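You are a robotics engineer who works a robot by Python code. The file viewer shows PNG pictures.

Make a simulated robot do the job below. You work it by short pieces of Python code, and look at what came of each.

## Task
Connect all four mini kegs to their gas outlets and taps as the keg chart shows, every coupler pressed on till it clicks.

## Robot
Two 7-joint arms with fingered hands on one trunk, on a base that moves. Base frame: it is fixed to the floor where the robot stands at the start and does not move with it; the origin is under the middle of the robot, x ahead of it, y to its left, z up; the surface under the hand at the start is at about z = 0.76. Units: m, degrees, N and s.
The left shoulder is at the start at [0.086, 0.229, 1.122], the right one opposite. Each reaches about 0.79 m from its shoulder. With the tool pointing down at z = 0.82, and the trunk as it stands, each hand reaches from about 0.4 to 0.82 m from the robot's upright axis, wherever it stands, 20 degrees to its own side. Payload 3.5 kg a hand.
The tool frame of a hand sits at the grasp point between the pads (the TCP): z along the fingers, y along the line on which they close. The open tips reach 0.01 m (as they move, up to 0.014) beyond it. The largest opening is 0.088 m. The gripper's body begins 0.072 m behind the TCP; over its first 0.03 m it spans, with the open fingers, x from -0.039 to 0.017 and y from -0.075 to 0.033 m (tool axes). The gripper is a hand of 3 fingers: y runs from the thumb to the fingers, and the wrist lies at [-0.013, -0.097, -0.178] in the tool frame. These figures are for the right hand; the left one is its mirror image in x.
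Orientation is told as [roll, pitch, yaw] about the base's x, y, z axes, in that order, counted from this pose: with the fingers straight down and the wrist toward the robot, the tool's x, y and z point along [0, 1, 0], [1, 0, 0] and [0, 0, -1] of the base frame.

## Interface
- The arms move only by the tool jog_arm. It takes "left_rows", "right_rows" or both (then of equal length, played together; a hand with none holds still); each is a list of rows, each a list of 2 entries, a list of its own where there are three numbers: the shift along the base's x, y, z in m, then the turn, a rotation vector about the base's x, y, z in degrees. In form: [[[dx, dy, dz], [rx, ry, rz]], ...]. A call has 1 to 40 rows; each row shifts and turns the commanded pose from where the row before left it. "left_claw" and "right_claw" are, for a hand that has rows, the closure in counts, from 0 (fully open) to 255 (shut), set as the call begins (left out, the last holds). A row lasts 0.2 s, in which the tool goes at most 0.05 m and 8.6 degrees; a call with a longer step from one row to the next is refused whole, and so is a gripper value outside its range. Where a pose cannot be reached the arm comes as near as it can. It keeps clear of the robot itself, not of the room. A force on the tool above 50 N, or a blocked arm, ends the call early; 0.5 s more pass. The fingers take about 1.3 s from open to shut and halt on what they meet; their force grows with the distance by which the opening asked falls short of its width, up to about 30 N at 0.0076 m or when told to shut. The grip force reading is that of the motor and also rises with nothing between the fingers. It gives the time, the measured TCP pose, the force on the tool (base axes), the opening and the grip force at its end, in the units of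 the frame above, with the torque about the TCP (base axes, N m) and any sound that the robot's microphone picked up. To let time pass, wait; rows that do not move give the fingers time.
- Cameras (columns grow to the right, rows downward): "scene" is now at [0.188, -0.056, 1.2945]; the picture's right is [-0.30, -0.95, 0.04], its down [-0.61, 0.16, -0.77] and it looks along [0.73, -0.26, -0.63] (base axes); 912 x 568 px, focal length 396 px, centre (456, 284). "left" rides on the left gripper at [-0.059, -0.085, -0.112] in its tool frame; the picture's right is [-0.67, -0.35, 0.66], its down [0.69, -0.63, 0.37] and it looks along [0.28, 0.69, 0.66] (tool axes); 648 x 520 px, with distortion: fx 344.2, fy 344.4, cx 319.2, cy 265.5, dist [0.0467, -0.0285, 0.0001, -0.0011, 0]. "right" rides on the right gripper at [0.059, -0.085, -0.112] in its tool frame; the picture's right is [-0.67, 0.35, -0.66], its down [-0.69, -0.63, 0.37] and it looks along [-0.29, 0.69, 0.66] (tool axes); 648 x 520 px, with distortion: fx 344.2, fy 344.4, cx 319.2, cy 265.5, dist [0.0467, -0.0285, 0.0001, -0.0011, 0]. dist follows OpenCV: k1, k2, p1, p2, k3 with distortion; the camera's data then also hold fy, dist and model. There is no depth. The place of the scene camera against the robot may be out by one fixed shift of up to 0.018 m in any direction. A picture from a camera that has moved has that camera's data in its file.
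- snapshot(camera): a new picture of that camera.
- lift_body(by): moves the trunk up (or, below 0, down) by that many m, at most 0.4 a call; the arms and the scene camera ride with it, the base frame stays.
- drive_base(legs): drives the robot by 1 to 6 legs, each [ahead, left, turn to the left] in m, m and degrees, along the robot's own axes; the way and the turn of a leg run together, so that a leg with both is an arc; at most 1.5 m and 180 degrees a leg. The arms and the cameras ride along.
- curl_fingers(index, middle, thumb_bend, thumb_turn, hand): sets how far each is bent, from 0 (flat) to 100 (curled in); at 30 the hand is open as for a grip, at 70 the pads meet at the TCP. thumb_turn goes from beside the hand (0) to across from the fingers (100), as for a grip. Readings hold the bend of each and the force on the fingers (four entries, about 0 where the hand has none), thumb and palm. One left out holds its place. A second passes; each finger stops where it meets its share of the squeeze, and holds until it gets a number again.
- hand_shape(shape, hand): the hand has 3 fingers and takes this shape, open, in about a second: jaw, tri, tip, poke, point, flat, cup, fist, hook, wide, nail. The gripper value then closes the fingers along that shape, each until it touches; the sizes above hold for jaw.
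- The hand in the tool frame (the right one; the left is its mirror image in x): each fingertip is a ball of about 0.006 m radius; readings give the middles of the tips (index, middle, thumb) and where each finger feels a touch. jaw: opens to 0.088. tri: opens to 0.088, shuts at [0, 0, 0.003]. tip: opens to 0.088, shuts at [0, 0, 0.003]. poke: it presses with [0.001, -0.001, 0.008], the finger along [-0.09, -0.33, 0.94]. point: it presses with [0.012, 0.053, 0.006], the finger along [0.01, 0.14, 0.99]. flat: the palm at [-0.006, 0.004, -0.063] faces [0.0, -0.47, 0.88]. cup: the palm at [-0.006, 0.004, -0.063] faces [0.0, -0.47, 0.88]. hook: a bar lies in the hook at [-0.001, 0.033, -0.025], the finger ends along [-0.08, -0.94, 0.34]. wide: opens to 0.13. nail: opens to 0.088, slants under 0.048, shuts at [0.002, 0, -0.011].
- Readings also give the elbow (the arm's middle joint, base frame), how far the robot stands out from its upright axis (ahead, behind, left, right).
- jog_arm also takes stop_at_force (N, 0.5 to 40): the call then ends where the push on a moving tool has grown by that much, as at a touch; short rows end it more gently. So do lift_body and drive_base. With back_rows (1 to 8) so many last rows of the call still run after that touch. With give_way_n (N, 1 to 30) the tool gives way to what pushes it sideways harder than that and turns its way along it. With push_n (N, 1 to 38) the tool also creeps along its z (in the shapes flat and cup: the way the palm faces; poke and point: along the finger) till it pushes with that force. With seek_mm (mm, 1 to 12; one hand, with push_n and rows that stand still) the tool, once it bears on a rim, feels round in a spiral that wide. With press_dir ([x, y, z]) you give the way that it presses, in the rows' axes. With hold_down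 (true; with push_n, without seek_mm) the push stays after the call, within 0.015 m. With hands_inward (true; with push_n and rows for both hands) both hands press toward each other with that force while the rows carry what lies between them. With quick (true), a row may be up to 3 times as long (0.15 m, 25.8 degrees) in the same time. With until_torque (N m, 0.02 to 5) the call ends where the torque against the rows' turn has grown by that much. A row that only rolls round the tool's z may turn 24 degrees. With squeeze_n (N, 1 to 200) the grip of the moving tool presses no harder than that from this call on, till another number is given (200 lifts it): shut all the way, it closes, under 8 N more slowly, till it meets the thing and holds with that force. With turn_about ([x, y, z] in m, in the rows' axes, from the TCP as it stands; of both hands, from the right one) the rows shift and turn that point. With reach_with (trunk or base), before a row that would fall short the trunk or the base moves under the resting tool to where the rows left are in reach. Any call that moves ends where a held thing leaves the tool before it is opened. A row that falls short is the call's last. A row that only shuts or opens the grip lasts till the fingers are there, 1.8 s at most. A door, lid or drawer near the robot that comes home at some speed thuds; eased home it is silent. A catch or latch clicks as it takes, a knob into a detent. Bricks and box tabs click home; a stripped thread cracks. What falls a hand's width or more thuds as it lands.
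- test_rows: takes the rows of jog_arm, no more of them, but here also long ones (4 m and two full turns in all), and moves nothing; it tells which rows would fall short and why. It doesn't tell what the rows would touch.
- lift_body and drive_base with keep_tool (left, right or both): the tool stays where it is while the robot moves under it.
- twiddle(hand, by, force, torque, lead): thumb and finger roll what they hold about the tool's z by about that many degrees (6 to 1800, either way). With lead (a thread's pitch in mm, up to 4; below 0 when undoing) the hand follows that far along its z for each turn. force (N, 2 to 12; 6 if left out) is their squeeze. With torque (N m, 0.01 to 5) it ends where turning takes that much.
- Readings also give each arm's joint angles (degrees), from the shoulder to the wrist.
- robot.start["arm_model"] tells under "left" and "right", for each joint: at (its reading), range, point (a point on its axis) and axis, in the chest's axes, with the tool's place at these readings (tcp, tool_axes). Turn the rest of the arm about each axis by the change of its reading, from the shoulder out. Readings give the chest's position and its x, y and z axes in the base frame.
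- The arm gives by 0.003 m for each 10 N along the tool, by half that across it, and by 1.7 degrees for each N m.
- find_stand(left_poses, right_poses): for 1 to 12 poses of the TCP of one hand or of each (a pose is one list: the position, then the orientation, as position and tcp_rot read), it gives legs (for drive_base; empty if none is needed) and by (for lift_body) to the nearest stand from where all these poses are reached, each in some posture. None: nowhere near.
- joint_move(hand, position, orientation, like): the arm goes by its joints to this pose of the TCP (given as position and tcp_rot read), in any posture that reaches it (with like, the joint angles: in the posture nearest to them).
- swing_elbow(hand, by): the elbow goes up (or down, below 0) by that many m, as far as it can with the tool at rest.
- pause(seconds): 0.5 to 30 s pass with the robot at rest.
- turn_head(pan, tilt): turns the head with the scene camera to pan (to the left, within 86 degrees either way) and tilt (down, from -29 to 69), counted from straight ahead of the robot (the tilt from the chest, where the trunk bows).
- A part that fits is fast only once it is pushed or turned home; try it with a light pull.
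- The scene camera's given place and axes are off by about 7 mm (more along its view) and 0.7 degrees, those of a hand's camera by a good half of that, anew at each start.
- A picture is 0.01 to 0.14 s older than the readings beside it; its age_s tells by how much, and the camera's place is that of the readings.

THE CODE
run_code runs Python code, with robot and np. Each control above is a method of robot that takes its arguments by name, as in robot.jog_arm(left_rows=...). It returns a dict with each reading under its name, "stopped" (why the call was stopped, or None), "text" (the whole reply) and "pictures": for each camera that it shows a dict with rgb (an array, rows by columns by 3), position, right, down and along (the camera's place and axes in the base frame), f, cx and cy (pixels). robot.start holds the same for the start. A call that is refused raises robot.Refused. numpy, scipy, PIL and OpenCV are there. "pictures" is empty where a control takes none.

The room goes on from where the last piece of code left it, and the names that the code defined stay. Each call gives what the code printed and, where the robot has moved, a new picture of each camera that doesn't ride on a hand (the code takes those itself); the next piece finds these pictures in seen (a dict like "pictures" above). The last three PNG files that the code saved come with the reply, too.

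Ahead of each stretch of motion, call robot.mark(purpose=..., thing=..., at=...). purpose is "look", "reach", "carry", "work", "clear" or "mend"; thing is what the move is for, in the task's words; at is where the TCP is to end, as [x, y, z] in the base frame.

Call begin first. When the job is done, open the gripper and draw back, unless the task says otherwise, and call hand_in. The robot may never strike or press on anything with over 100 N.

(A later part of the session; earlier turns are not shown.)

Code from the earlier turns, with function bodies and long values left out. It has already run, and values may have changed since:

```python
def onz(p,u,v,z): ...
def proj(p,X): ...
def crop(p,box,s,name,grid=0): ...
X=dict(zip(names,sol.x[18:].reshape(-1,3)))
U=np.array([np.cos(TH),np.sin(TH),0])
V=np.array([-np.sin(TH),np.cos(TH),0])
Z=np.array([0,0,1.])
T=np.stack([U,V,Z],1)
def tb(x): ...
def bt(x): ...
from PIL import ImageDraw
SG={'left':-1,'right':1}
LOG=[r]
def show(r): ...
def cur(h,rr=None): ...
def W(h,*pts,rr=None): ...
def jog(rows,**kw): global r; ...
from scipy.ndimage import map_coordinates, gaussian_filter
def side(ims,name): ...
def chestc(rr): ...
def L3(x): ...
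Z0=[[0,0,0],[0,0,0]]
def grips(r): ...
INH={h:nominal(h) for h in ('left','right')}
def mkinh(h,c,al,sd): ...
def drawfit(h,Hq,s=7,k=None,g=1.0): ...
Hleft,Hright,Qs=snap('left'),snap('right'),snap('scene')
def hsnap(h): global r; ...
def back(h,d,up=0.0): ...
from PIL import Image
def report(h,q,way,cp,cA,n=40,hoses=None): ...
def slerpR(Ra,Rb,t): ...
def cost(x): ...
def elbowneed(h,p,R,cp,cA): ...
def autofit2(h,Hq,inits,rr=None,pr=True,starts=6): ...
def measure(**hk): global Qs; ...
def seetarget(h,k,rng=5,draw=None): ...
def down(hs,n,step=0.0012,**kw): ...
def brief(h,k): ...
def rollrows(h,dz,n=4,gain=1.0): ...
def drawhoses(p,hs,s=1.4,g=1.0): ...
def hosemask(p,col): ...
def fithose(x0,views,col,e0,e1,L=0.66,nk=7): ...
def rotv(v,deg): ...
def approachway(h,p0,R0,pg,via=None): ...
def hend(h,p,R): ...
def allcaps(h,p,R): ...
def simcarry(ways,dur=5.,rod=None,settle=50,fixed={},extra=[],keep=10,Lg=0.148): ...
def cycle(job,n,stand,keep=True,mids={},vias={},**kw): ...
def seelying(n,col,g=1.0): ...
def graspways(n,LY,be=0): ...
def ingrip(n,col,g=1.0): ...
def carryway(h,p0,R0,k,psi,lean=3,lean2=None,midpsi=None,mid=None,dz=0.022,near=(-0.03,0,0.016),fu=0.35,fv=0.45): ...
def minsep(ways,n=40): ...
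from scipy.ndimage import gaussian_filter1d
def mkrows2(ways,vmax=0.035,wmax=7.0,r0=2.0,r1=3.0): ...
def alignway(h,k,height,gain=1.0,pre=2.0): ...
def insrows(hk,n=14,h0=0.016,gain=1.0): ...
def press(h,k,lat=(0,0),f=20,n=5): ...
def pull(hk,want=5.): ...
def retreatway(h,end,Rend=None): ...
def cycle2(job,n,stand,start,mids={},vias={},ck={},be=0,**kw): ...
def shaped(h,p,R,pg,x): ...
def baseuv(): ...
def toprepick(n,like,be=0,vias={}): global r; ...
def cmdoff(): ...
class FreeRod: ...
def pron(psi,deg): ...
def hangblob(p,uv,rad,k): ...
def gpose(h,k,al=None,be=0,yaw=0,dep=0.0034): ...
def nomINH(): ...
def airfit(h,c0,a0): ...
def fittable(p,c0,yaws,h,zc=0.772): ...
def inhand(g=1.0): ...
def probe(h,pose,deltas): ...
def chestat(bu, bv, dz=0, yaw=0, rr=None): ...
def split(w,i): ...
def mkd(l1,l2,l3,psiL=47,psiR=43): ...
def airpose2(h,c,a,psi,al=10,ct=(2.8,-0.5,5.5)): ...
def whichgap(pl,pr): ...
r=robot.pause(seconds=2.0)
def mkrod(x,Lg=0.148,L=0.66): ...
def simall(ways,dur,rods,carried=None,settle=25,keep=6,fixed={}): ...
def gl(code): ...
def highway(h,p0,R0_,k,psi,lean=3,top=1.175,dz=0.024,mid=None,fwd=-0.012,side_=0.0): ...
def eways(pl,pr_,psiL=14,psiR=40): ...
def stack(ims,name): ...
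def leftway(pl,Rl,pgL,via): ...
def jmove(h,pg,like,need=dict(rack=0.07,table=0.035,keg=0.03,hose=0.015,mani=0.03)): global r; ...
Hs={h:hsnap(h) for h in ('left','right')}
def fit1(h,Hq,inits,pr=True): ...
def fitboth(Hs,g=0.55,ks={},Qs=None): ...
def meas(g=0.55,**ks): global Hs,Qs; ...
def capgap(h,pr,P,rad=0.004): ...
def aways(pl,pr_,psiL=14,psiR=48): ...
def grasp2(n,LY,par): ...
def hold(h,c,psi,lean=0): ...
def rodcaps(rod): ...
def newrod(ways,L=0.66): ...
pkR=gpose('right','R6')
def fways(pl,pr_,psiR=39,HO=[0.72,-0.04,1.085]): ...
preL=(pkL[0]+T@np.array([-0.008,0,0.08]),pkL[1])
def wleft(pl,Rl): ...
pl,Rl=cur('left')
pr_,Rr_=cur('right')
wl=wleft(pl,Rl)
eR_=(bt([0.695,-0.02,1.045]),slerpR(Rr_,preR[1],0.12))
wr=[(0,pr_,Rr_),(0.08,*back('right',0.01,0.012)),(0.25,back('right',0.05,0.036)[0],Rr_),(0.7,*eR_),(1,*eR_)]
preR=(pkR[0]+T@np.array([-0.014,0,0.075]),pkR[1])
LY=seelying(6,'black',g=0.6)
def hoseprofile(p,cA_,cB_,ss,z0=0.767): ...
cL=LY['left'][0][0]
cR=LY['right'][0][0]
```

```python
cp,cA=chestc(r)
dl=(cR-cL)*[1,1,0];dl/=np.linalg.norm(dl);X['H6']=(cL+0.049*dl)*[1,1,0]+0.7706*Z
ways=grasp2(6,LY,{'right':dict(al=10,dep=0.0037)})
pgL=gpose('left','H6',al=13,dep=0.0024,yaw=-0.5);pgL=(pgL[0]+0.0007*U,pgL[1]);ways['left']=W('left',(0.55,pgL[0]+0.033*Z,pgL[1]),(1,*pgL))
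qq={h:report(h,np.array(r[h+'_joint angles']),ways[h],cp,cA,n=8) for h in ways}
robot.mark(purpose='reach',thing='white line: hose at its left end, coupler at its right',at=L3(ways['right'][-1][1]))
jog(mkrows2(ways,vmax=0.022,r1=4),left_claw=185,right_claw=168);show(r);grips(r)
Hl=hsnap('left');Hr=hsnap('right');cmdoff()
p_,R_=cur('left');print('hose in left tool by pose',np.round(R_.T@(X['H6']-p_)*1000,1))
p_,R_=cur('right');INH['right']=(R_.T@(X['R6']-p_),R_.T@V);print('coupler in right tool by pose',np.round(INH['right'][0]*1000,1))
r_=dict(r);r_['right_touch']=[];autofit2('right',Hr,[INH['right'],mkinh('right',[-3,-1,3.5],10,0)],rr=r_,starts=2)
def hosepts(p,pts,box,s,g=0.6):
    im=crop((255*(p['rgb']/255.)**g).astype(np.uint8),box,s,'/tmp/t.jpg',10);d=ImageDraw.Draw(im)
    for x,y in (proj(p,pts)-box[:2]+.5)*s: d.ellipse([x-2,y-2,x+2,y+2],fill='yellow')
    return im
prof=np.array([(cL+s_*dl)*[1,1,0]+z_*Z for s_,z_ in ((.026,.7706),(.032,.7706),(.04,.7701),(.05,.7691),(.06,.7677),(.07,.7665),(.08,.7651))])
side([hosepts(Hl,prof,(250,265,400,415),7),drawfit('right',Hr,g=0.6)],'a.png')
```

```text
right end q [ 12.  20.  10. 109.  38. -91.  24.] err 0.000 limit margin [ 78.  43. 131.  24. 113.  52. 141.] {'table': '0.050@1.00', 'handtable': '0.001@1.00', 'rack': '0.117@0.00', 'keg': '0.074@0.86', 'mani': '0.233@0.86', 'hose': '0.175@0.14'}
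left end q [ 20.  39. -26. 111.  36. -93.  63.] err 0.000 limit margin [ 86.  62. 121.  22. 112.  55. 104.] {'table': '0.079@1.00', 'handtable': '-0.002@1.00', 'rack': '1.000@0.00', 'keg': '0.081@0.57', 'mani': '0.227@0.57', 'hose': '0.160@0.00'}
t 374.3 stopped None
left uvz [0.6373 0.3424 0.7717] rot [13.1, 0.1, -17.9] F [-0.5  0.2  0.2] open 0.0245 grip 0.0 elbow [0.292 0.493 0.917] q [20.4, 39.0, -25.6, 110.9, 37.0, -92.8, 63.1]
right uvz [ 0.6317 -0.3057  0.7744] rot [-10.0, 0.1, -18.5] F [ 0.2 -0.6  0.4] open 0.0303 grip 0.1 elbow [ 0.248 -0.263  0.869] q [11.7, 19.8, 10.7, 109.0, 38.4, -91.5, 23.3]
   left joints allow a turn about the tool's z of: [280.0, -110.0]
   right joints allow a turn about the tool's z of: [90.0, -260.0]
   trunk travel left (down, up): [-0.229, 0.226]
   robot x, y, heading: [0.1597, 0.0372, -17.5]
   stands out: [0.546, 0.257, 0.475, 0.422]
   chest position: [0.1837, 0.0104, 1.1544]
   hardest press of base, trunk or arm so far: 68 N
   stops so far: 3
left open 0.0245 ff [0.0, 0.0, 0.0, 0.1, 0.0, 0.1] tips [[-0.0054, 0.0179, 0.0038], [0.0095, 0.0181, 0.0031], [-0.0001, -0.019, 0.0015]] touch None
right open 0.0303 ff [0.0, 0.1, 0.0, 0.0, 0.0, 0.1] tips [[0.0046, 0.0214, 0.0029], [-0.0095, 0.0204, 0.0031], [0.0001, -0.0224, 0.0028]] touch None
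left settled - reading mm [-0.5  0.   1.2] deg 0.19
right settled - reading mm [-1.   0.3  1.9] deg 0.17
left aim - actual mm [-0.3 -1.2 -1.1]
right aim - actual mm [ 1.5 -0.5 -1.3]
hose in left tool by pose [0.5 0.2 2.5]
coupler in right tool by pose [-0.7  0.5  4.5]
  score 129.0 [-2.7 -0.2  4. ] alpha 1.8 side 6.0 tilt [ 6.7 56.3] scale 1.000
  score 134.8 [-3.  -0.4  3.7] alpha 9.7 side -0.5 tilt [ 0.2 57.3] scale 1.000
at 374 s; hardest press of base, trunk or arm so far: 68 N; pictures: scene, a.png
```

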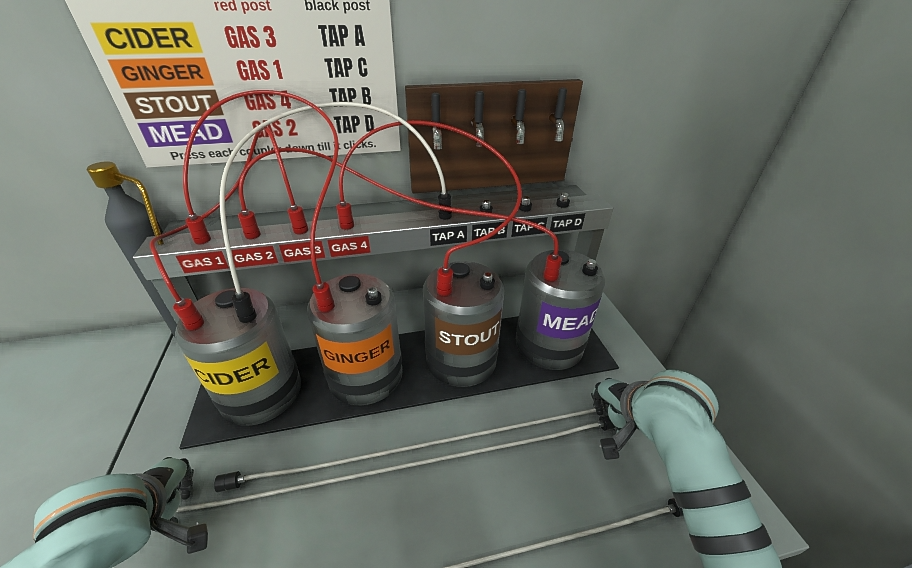

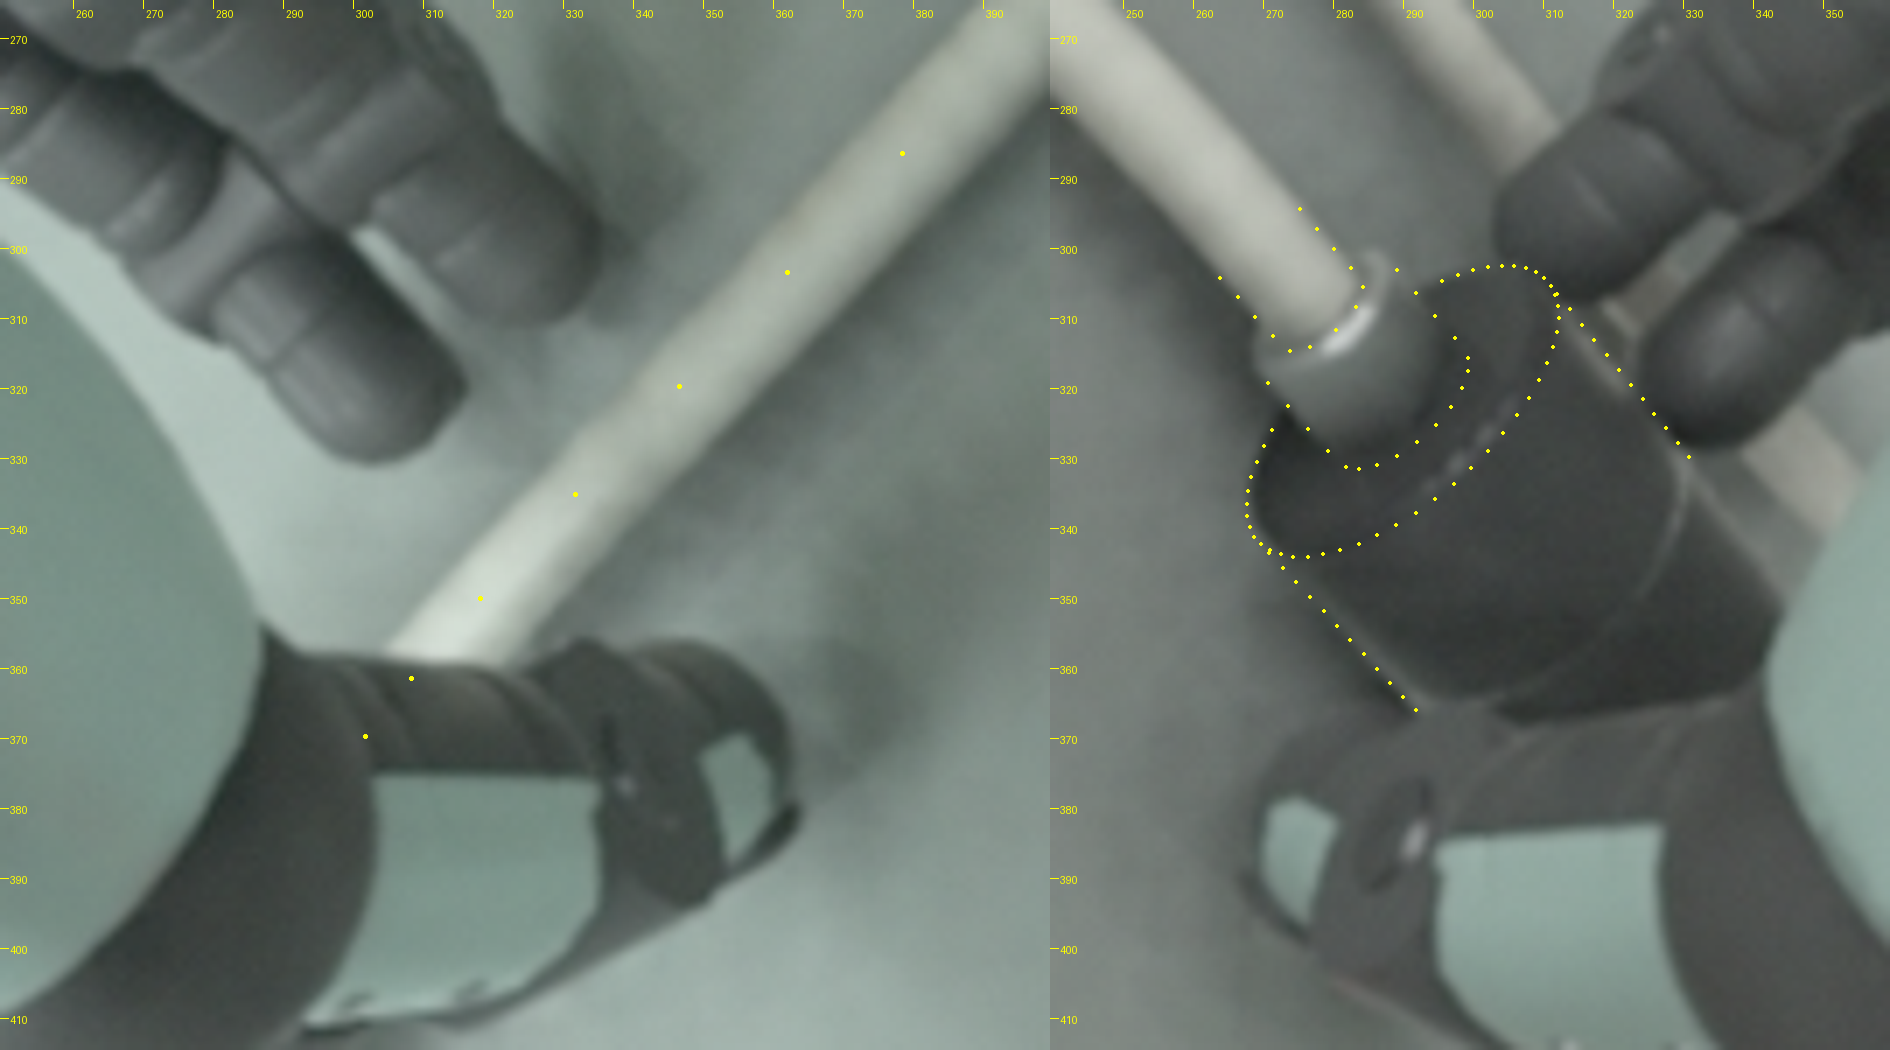

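```python
jog({'left_rows':[[[0,0,-0.0007],[0,0,0]]]+[Z0]*6},left_claw=255,squeeze_n=10)
jog({'right_rows':[[[0,0,-0.0006],[0,0,0]]]+[Z0]*5},right_claw=255,squeeze_n=20);grips(r)
Hl=hsnap('left');Hr=hsnap('right')
fit1('right',Hr,[mkinh('right',[-2.5,-1,3.5],10,0),mkinh('right',[-2.5,-1,2],8,-3),mkinh('right',[-2.5,-1,5],10,2)])
def toolline(h,zs=(0,3,6),y=-0.5,al=6):
    p_,R_=cur(h);return np.array([p_+R_@np.array([x,y/1000,z/1000+x*SG[h]*-np.tan(np.radians(al))]) for z in zs for x in np.arange(-0.02,0.021,0.005)])
side([hosepts(Hl,toolline('left'),(250,265,400,415),7),drawfit('right',Hr,g=0.6)],'a.png')
```

```text
left open 0.0 ff [0.1, 0.1, 0.0, 0.0, 0.1, 0.0] tips [[-0.0036, 0.0025, 0.0036], [0.0091, 0.0031, 0.0036], [0.0015, -0.0119, 0.004]] touch None
right open 0.0149 ff [12.9, 7.1, 0.1, 0.0, 20.1, 0.1] tips [[0.0033, 0.0139, 0.0029], [-0.0089, 0.0125, 0.0024], [0.0, -0.0156, 0.0015]] touch [[0.0031, 0.0114, 0.0037], [-0.0089, 0.01, 0.0043], [0.0003, -0.0117, 0.0026]]
left settled - reading mm [-0.1  0.6  0.2] deg 0.30
right settled - reading mm [0.9 2.2 0. ] deg 0.14
  right 113.9 (117.1) [-2.  -0.5  4.7] alpha 11.7 side 3.6 tilt [ 4.3 57.1] scale 0.996
  right 113.8 (116.9) [-2.1 -0.4  4.7] alpha 11.6 side 3.6 tilt [ 4.3 57.1] scale 0.998
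  right 113.7 (117.0) [-2.  -0.6  4.6] alpha 11.6 side 3.6 tilt [ 4.3 57.1] scale 0.996
at 379 s; hardest press of base, trunk or arm so far: 68 N; pictures: scene, a.png
```

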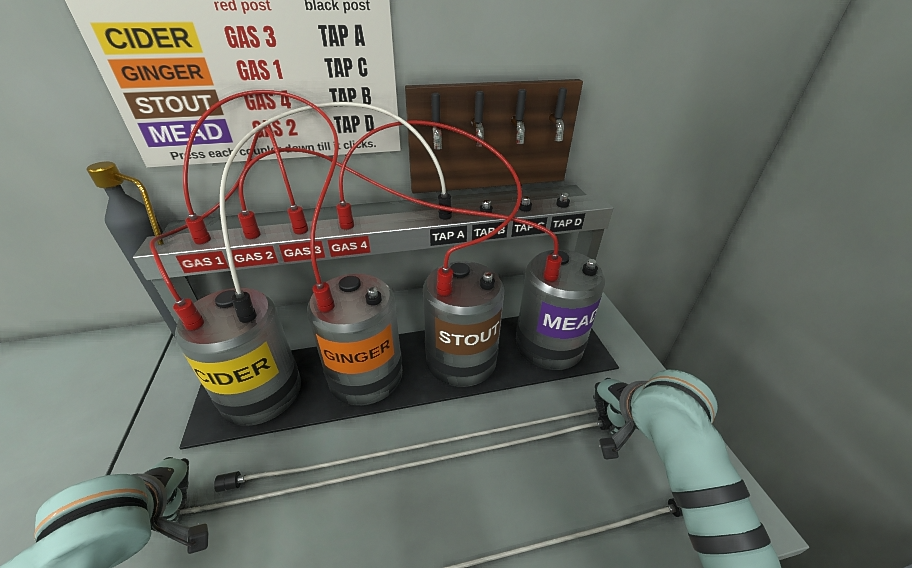

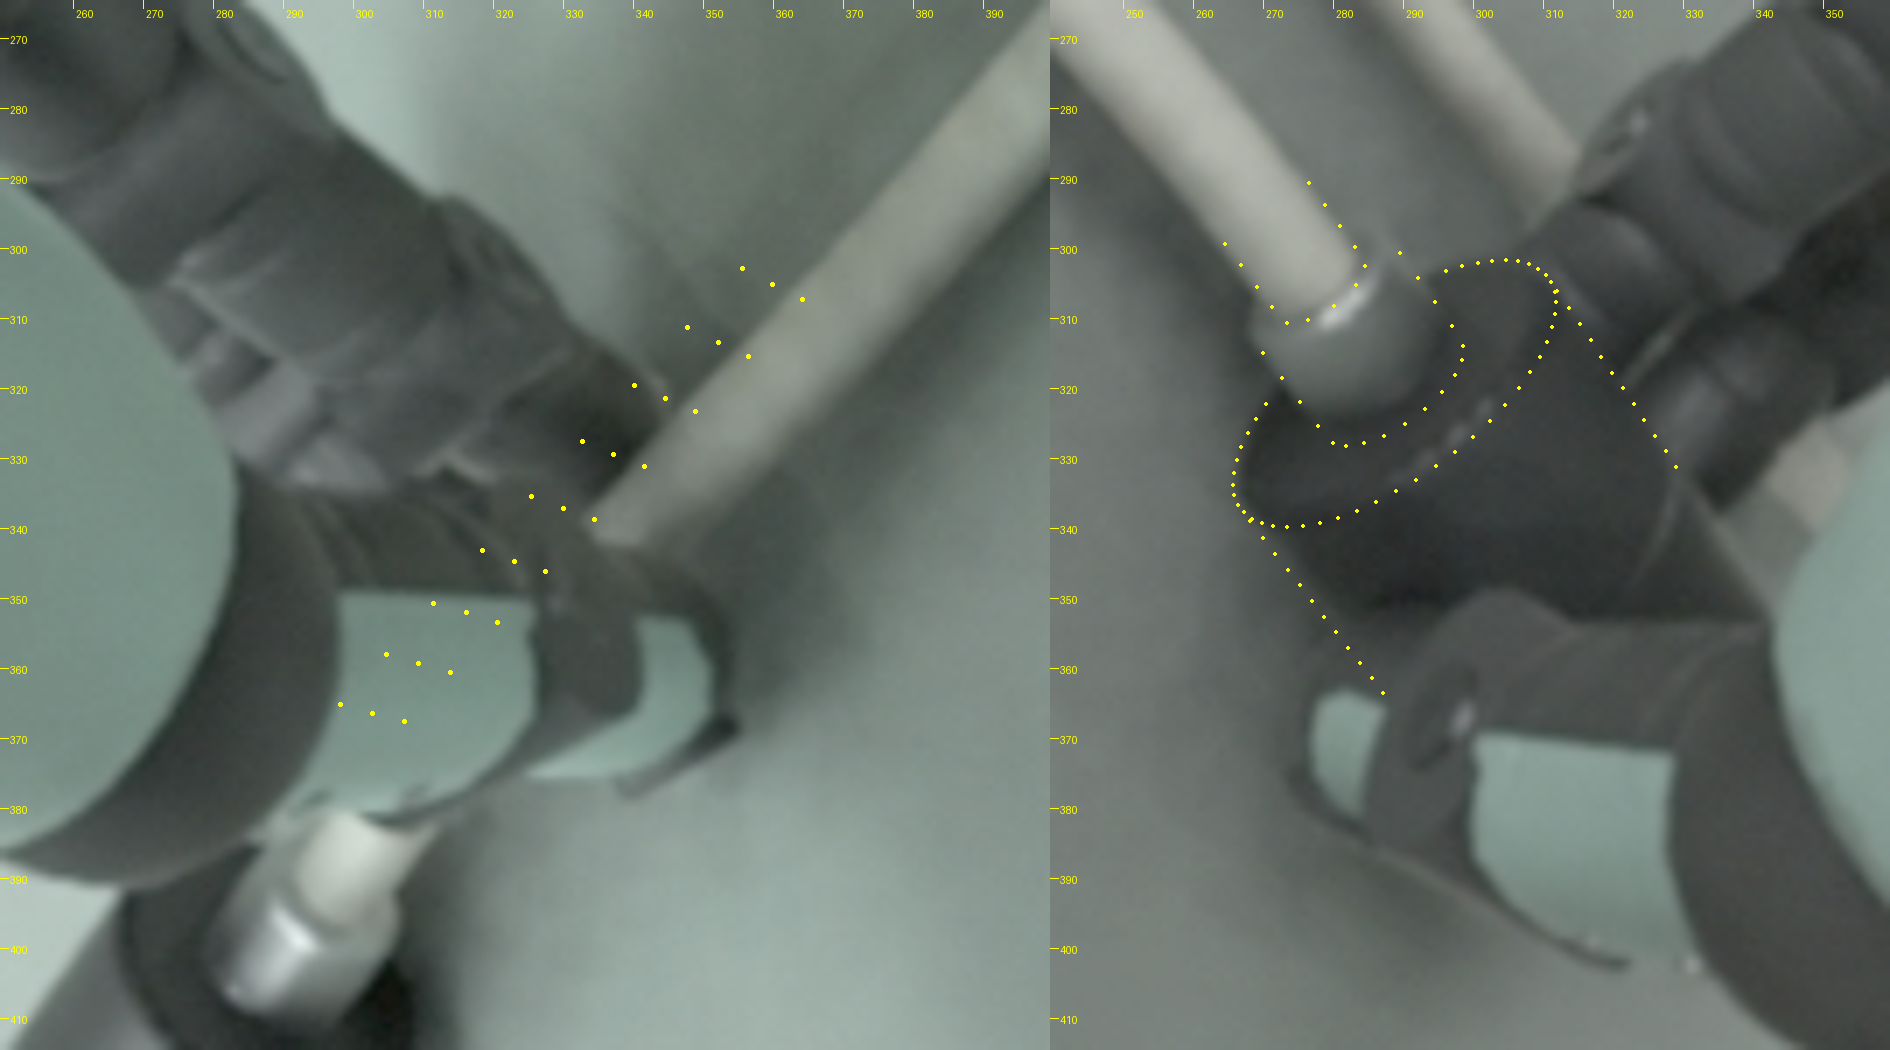

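```python
print(r['left_finger_force'],r['left_bend'],r['left_ft_force'],r['left_mean force'])
for rr_ in LOG:
    for h in ('left','right'):
        if h+'_opening' in rr_ and rr_[h+'_opening']<0.004 and (rr_['t']<110 or 186<rr_['t']<260 or rr_['t']>370):
            print(rr_['t'],h,rr_[h+'_opening'],rr_[h+'_finger_force'],rr_[h+'_bend'],np.round(np.array(rr_[h+'_fingertips'])*1000,1).tolist(),rr_[h+'_finger forces'][:2])
print(LOG[-2]['text'][-600:])
```

```text
9.5 [68.0, 71.0, 70.0, 100.0] [0.3, 0.1, -0.6] [-0.16, -0.51, 0.2]
46.3 left 0.0002 18.2 [69.0, 71.0, 70.0, 100.0] [[-4.4, 5.5, 4.2], [8.8, 3.2, 4.1], [-0.1, -5.6, 3.4]] [0.0, 0.0]
48.3 left 0.0002 29.2 [72.0, 72.0, 73.0, 100.0] [[-4.8, -0.7, 2.0], [8.6, 1.1, 1.8], [0.8, 1.7, 0.1]] [0.0, 0.1]
50.9 left 0.0002 29.5 [72.0, 72.0, 73.0, 100.0] [[-4.8, -0.7, 2.0], [8.6, 1.1, 1.8], [0.8, 1.7, 0.1]] [0.0, 0.0]
53.8 left 0.0002 29.7 [72.0, 72.0, 73.0, 100.0] [[-4.8, -0.7, 2.0], [8.6, 1.1, 1.8], [0.8, 1.7, 0.1]] [0.0, 0.1]
55.1 left 0.0002 30.2 [72.0, 72.0, 73.0, 100.0] [[-4.8, -0.7, 2.0], [8.6, 1.1, 1.8], [0.8, 1.7, 0.1]] [0.0, 0.1]
56.1 left 0.0002 30.5 [72.0, 72.0, 73.0, 100.0] [[-4.8, -0.7, 2.0], [8.6, 1.1, 1.8], [0.8, 1.7, 0.1]] [0.0, 0.0]
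57.5 left 0.0002 29.5 [72.0, 72.0, 73.0, 100.0] [[-4.8, -0.7, 2.0], [8.9, 0.0, 2.2], [0.8, 1.7, 0.1]] [0.0, 0.0]
59.2 left 0.0002 30.3 [72.0, 72.0, 73.0, 100.0] [[-4.8, -0.7, 2.0], [9.0, 0.8, 2.2], [0.8, 1.7, 0.1]] [0.1, 0.0]
70.4 right 0.0 14.4 [67.0, 69.0, 70.0, 100.0] [[4.7, 5.0, 3.5], [-9.0, 4.7, 4.9], [-0.2, -8.4, 4.1]] [0.0, 0.1]
71.8 right 0.0 14.1 [67.0, 69.0, 70.0, 100.0] [[6.1, 5.4, 4.2], [-9.0, 4.7, 4.9], [0.9, -8.1, 4.4]] [0.0, 0.0]
79.0 right 0.0 13.8 [67.0, 70.0, 70.0, 100.0] [[6.1, 5.4, 4.2], [-9.4, 4.0, 4.1], [0.9, -8.1, 4.4]] [0.1, 0.0]
84.4 right 0.0 14.3 [67.0, 70.0, 70.0, 100.0] [[6.1, 5.4, 4.2], [-9.4, 4.0, 4.1], [0.9, -8.1, 4.4]] [0.1, 0.1]
89.6 right 0.0 13.4 [67.0, 70.0, 70.0, 100.0] [[6.1, 5.4, 4.2], [-9.4, 4.0, 4.1], [0.9, -8.1, 4.4]] [0.1, 0.0]
92.1 right 0.0 13.8 [67.0, 70.0, 70.0, 100.0] [[6.1, 5.4, 4.2], [-9.4, 4.0, 4.1], [0.9, -8.1, 4.4]] [0.0, 0.1]
93.7 right 0.0 13.9 [67.0, 70.0, 70.0, 100.0] [[6.1, 5.4, 4.2], [-9.4, 4.0, 4.1], [0.9, -8.1, 4.4]] [0.0, 0.0]
97.5 right 0.0 14.5 [67.0, 70.0, 70.0, 100.0] [[6.1, 5.4, 4.2], [-9.4, 4.0, 4.1], [0.9, -8.1, 4.4]] [0.1, 0.0]
98.8 right 0.0 13.9 [67.0, 70.0, 70.0, 100.0] [[6.1, 5.4, 4.2], [-9.4, 4.0, 4.1], [0.9, -8.1, 4.4]] [0.0, 0.0]
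101.1 right 0.0 13.5 [67.0, 70.0, 70.0, 100.0] [[6.1, 5.4, 4.2], [-9.4, 4.0, 4.1], [0.9, -8.1, 4.4]] [0.0, 0.0]
189.5 right 0.0 5.8 [69.0, 70.0, 70.0, 100.0] [[4.8, 5.5, 3.2], [-9.3, 5.2, 3.4], [0.4, -5.1, 2.7]] [0.0, 0.0]
256.5 right 0.0001 13.2 [70.0, 71.0, 32.0, 100.0] [[4.2, 2.1, 3.4], [-9.4, 1.4, 3.9], [-2.9, -1.0, 3.1]] [0.0, 0.0]
376.6 left 0.0 9.3 [68.0, 71.0, 70.0, 100.0] [[-3.6, 2.5, 3.6], [9.1, 3.1, 3.6], [1.5, -11.9, 4.0]] [0.0, 0.1]
378.9 left 0.0 9.5 [68.0, 71.0, 70.0, 100.0] [[-3.6, 2.5, 3.6], [9.1, 3.1, 3.6], [1.5, -11.9, 4.0]] [0.1, 0.1]
, 0.0214, 0.0029], [-0.0095, 0.0204, 0.0031], [0.0001, -0.0224, 0.0028]]
right_joint angles: [11.7, 19.7, 10.6, 109.0, 38.3, -91.5, 23.3]
right_elbow: [0.1557, -0.3254, 0.8684]
left joints allow a turn about the tool's z of: [280.0, -110.0]
trunk travel left (down, up): [-0.229, 0.226]
robot x, y, heading: [0.1597, 0.0372, -17.5]
stands out: [0.541, 0.257, 0.478, 0.422]
chest position: [0.1837, 0.0103, 1.1544]
chest axes: [[0.9426, -0.2973, -0.1521], [0.303, 0.9529, 0.015], [0.1405, -0.0602, 0.9882]]
head pan, tilt: [-13.9, 30.0]
hardest press of base, trunk or arm so far: 68 N
stops so far: 3
at 379 s; hardest press of base, trunk or arm so far: 68 N; pictures: none, as the robot has not moved
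```

```python
def hoseintool(h,Hq,y,xs=(-0.012,-0.016,-0.02,-0.026,-0.032,-0.04)):
    p_,R_=cur(h);g=gaussian_filter(Hq['rgb'].astype(float).mean(2),0.6);out=[]
    for x in xs:
        zs=np.arange(-0.012,0.022,0.0002);uv=proj(Hq,np.array([p_+R_@np.array([-SG[h]*x,y,z]) for z in zs]));I=map_coordinates(g,[uv[:,1],uv[:,0]],order=1);G=np.gradient(I)
        i0=np.argmax(gaussian_filter1d(I,10));a=np.argmax(G[max(i0-45,0):i0])+max(i0-45,0);b=np.argmin(G[i0:i0+45])+i0;out.append((x*1000,500*(zs[a]+zs[b]),1000*(zs[b]-zs[a])))
    return np.round(np.array(out),1)
print(hoseintool('left',Hl,-0.0045))
hosepts(Hl,toolline('left',zs=(2,5),y=-4.5),(250,265,400,415),7).save('a.png')
```

```text
[[-12.    3.1   9.4]
 [-16.    2.3   8.6]
 [-20.    2.6   9.6]
 [-26.    0.7   7.4]
 [-32.    0.9   9.8]
 [-40.   -0.6   9.6]]
at 379 s; hardest press of base, trunk or arm so far: 68 N; pictures: a.png
```

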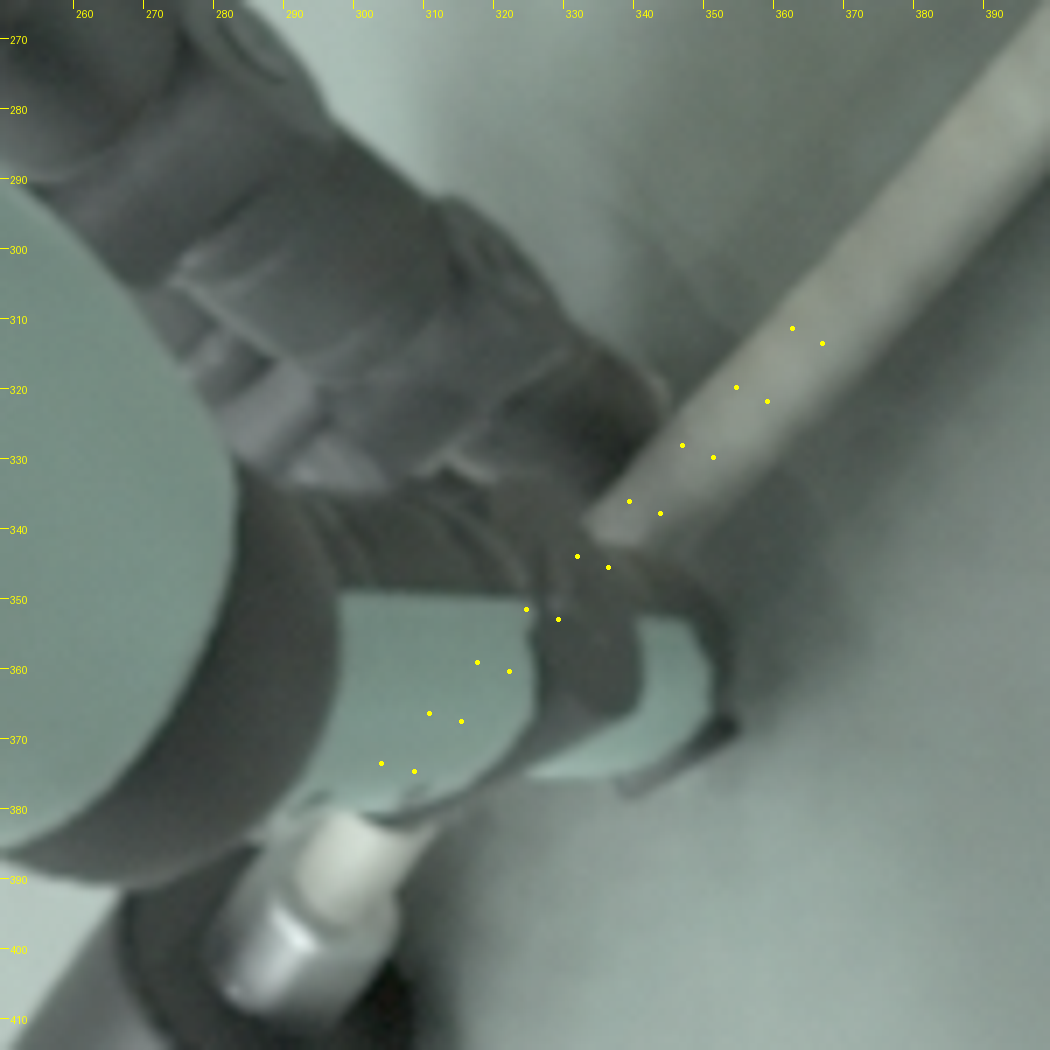

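```python
robot.mark(purpose='mend',thing='right coupler of the white line',at=L3(cur('right')[0]))
jog({'right_rows':[Z0,[[0,0,-0.0007],[0,0,0]],[[0,0,-0.0007],[0,0,0]]]},right_claw=178)
jog({'right_rows':[Z0]*6},right_claw=255,squeeze_n=20);grips(r)
Hr=hsnap('right')
fit1('right',Hr,[mkinh('right',[-2.5,-1,3.5],10,0),mkinh('right',[-2.5,-1,2],8,-3),mkinh('right',[-2.5,-1,5],10,2)]);drawfit('right',Hr,g=0.55).save('a.png');print(r['left_finger_force'])
```

```text
left open 0.0 ff [0.1, 0.0, 0.1, 0.1, 0.1, 0.0] tips [[-0.0036, 0.0025, 0.0036], [0.009, 0.0024, 0.0036], [0.0015, -0.0119, 0.004]] touch None
right open 0.016 ff [11.7, 6.7, 0.0, 0.0, 18.9, 0.0] tips [[0.0042, 0.0143, 0.0027], [-0.0092, 0.0138, 0.0036], [0.0, -0.0155, 0.0019]] touch [[0.0039, 0.0116, 0.0021], [-0.0098, 0.0104, 0.002], [0.0001, -0.0121, 0.0012]]
right settled - reading mm [0.4 2.4 2.1] deg 0.13
  right 112.2 (114.4) [-1.7 -0.2  1.3] alpha 7.1 side 2.5 tilt [ 3.2 57.1] scale 0.994
  right 111.3 (112.7) [-1.8 -0.2  1.3] alpha 10.1 side -0.1 tilt [ 0.6 57.3] scale 0.990
  right 85.5 (86.3) [-2.4 -0.4  2.3] alpha 4.9 side -2.1 tilt [-1.5 57.1] scale 0.998
9.7
at 383 s; hardest press of base, trunk or arm so far: 68 N; pictures: scene, a.png
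```

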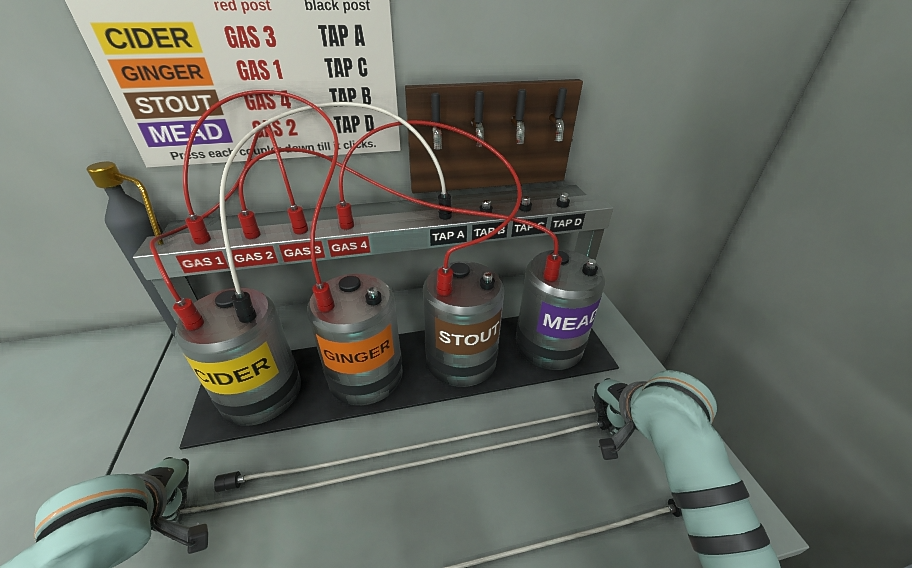

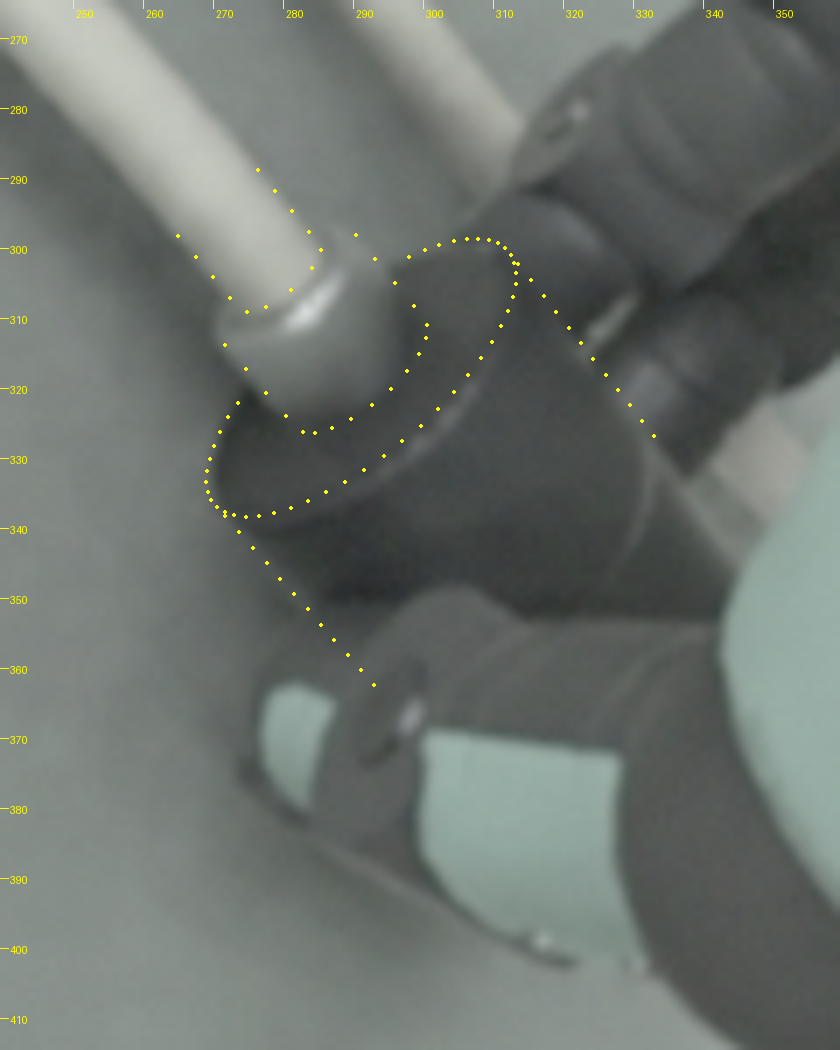

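```python
print(np.round(tb(cur('right')[0]),4),[np.round(tb(np.array(x['right_position'])),4) for x in LOG[-4:]])
jog({'right_rows':[Z0,[[0,0,0.0004],[0,0,0]],[[0,0,0.0004],[0,0,0]]]},right_claw=172)
jog({'right_rows':[Z0]*6},right_claw=255,squeeze_n=20);grips(r)
Hr=hsnap('right')
fit1('right',Hr,[mkinh('right',[-2.5,-1,3.5],10,0),mkinh('right',[-2.5,-1,2],8,-3),mkinh('right',[-2.5,-1,5],10,2)]);drawfit('right',Hr,g=0.55).save('a.png');print(np.round(tb(cur('right')[0]),4))
```

```text
[ 0.632  -0.3038  0.7754] [array([ 0.6316, -0.3053,  0.7741]), array([ 0.6322, -0.3063,  0.7752]), array([ 0.6317, -0.3062,  0.7733]), array([ 0.6316, -0.3062,  0.7733])]
left open 0.0 ff [0.0, 0.0, 0.0, 0.0, 0.0, 0.0] tips [[-0.0036, 0.0025, 0.0036], [0.009, 0.0024, 0.0036], [0.0015, -0.0119, 0.004]] touch None
right open 0.0165 ff [11.7, 5.5, 0.0, 0.1, 17.8, 0.0] tips [[0.0045, 0.0127, 0.0025], [-0.0093, 0.0141, 0.0029], [0.0001, -0.0156, 0.0018]] touch [[0.0046, 0.01, 0.0016], [-0.0097, 0.011, 0.0016], [-0.0003, -0.0134, 0.0022]]
right settled - reading mm [-0.5  1.3  1.6] deg 0.13
  right 117.3 (121.5) [-1.  -0.7  2.3] alpha 13.4 side -2.6 tilt [-1.9 57.2] scale 0.948
  right 116.8 (121.3) [-0.9 -0.7  2.4] alpha 13.6 side -2.7 tilt [-2.  57.1] scale 0.946
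  right 109.3 (110.9) [-1.4 -1.   1. ] alpha 9.2 side -0.6 tilt [ 0.1 57.3] scale 0.994
[ 0.6328 -0.3027  0.7756]
at 386 s; hardest press of base, trunk or arm so far: 68 N; pictures: scene, a.png
```

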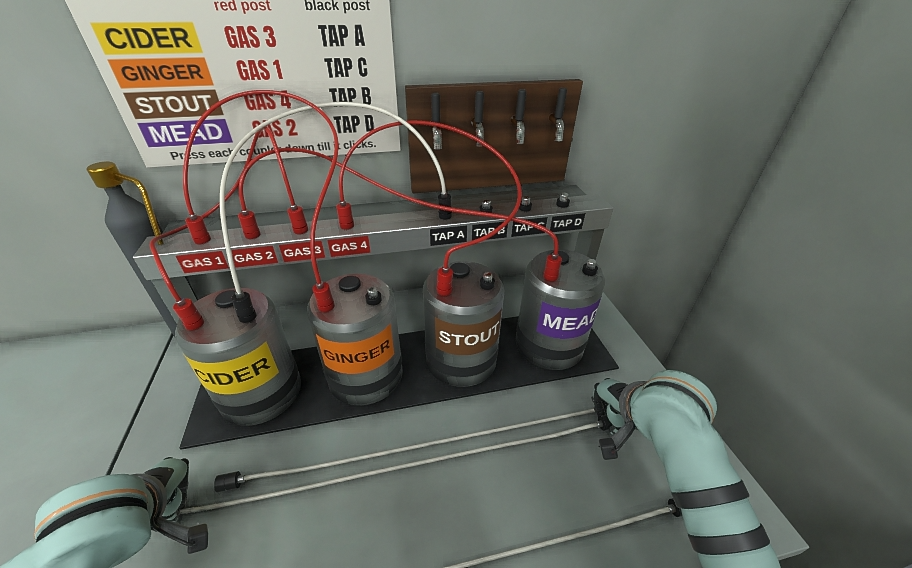

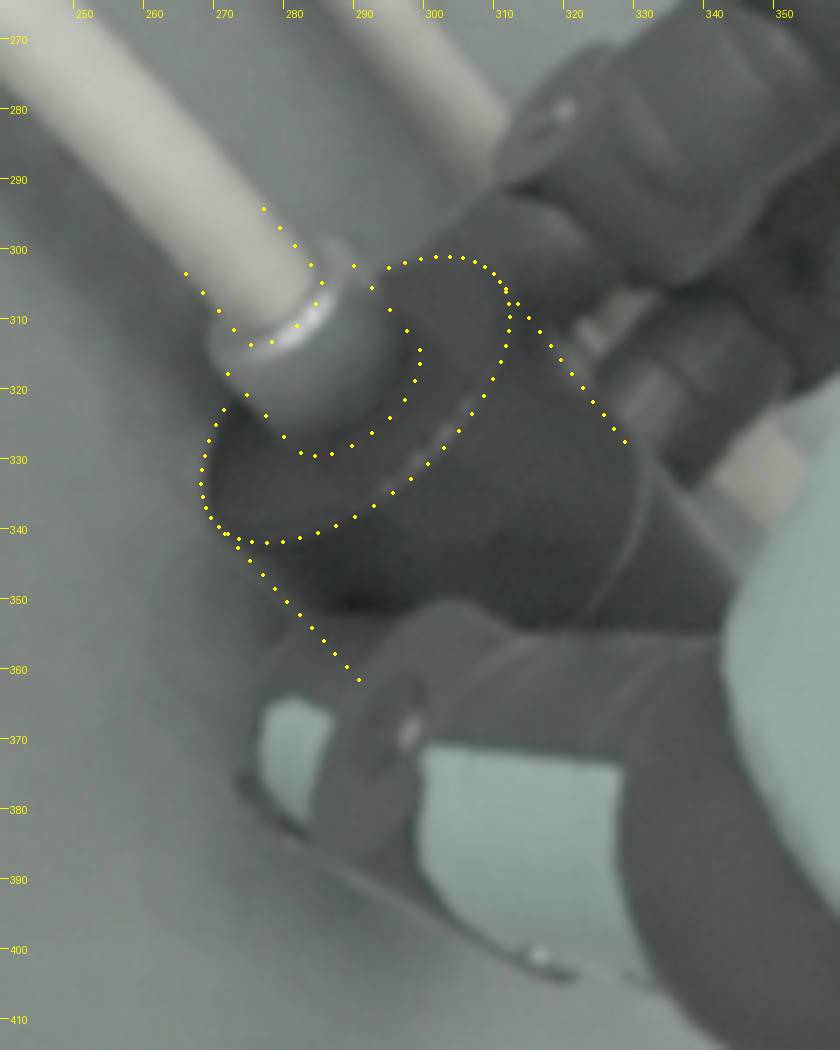

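```python
INH['left']=mkinh('left',[1,-4.3,4.2],7,0);INH['right']=mkinh('right',[-1.9,-1.0,2.2],9,-1)
cp,cA=chestc(r)
cw=fways(cur('left'),cur('right'))
for h in cw: report(h,np.array(r[h+'_joint angles']),cw[h],cp,cA)
minsep(cw)
rows=mkrows2(cw,vmax=0.03,wmax=6,r0=3,r1=6);print(len(rows['left_rows']))
robot.mark(purpose='carry',thing='white line to TAP B and the Stout keg',at=L3(cw['right'][-1][1]))
jog(rows);show(r);grips(r)
Hl=hsnap('left');meas(right='TB')
side([Image.fromarray(Hl['rgb']).resize((972,780)),Image.fromarray(Hs['right']['rgb']).resize((972,780))],'c.png');o2=seetarget('right','TB',draw='/tmp/r.jpg');cmdoff()
```

```text
left end q [ 44.  -7. -18. 105.  20. -64. 110.] err 0.000 limit margin [ 87.  16. 120.  16.  95.  61.  61.] {'table': '0.032@0.56', 'handtable': '-0.002@0.00', 'rack': '1.000@0.00', 'keg': '0.062@0.26', 'mani': '0.168@1.00', 'hose': '0.072@1.00'}
right end q [ 62.   2.  33.  68.  20. -43.  70.] err 0.000 limit margin [ 78.  25. 103.  25.  93.  47.  89.] {'table': '0.035@0.31', 'handtable': '0.002@0.00', 'rack': '0.120@0.00', 'keg': '0.055@0.31', 'mani': '0.032@1.00', 'hose': '-0.028@1.00'}
hand-hand gap 0.114 TCP span start 0.643 max 0.643
31
t 393.3 stopped None
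left uvz [ 0.7246 -0.0333  1.0855] rot [-82.0, 2.9, 2.3] F [-0.2  0.5 -1.1] open 0.0 grip 10.1 elbow [0.438 0.333 0.956] q [53.4, 13.7, -34.8, 105.8, 19.9, -62.8, 139.4]
right uvz [ 0.9432 -0.1736  1.0613] rot [80.7, 0.9, -68.7] F [ 0.8 -0.6  1.1] open 0.0134 grip 19.9 elbow [ 0.461 -0.156  0.984] q [59.2, 7.5, 23.3, 68.7, 20.4, -42.4, 79.7]
   left joints allow a turn about the tool's z of: [330.0, -60.0]
   right joints allow a turn about the tool's z of: [70.0, -60.0]
   trunk travel left (down, up): [-0.229, 0.226]
   robot x, y, heading: [0.1597, 0.0372, -17.5]
   stands out: [0.822, 0.257, 0.304, 0.341]
   chest position: [0.1862, 0.0071, 1.1534]
   hardest press of base, trunk or arm so far: 68 N
   stops so far: 3
left open 0.0 ff [0.0, 0.1, 0.0, 0.0, 0.0, 0.0] tips [[-0.0033, 0.004, 0.0038], [0.0092, 0.0016, 0.0028], [0.0015, -0.0119, 0.004]] touch None
right open 0.0134 ff [11.6, 8.9, 0.0, 0.0, 21.0, 0.0] tips [[0.0093, 0.0099, 0.0031], [-0.0078, 0.0137, 0.003], [-0.0026, -0.0163, 0.0021]] touch [[0.0088, 0.0063, 0.0014], [-0.0083, 0.0106, 0.003], [-0.002, -0.0127, 0.0019]]
left settled - reading mm [ 0.8 -0.1  0.1] deg 0.10
right settled - reading mm [-0.5  0.9  1.1] deg 0.14
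  right 120.3 (127.3) [-1.6 -2.1 -0.7] alpha 8.7 side -11.7 tilt [-6.4  8.8] scale 0.994
  right 120.3 (127.3) [-1.6 -2.1 -0.6] alpha 8.6 side -11.9 tilt [-6.3  9. ] scale 0.990
  right 116.2 (121.3) [-1.6 -1.7 -0.6] alpha 5.9 side -9.7 tilt [-2.9  9. ] scale 0.970
right TB mouth - collar top, mm [-0.9 -5.6 26.1]
TB seen off by du,dv mm [-0.8 -0.3] px (np.float64(1.25), np.float64(0.5)) pts 25 score 31
left aim - actual mm [-2.5 -1.2  0.9]
right aim - actual mm [-0.8 -0.4 -1.5]
at 393 s; hardest press of base, trunk or arm so far: 68 N; pictures: scene, a.png, b.png, c.png
```

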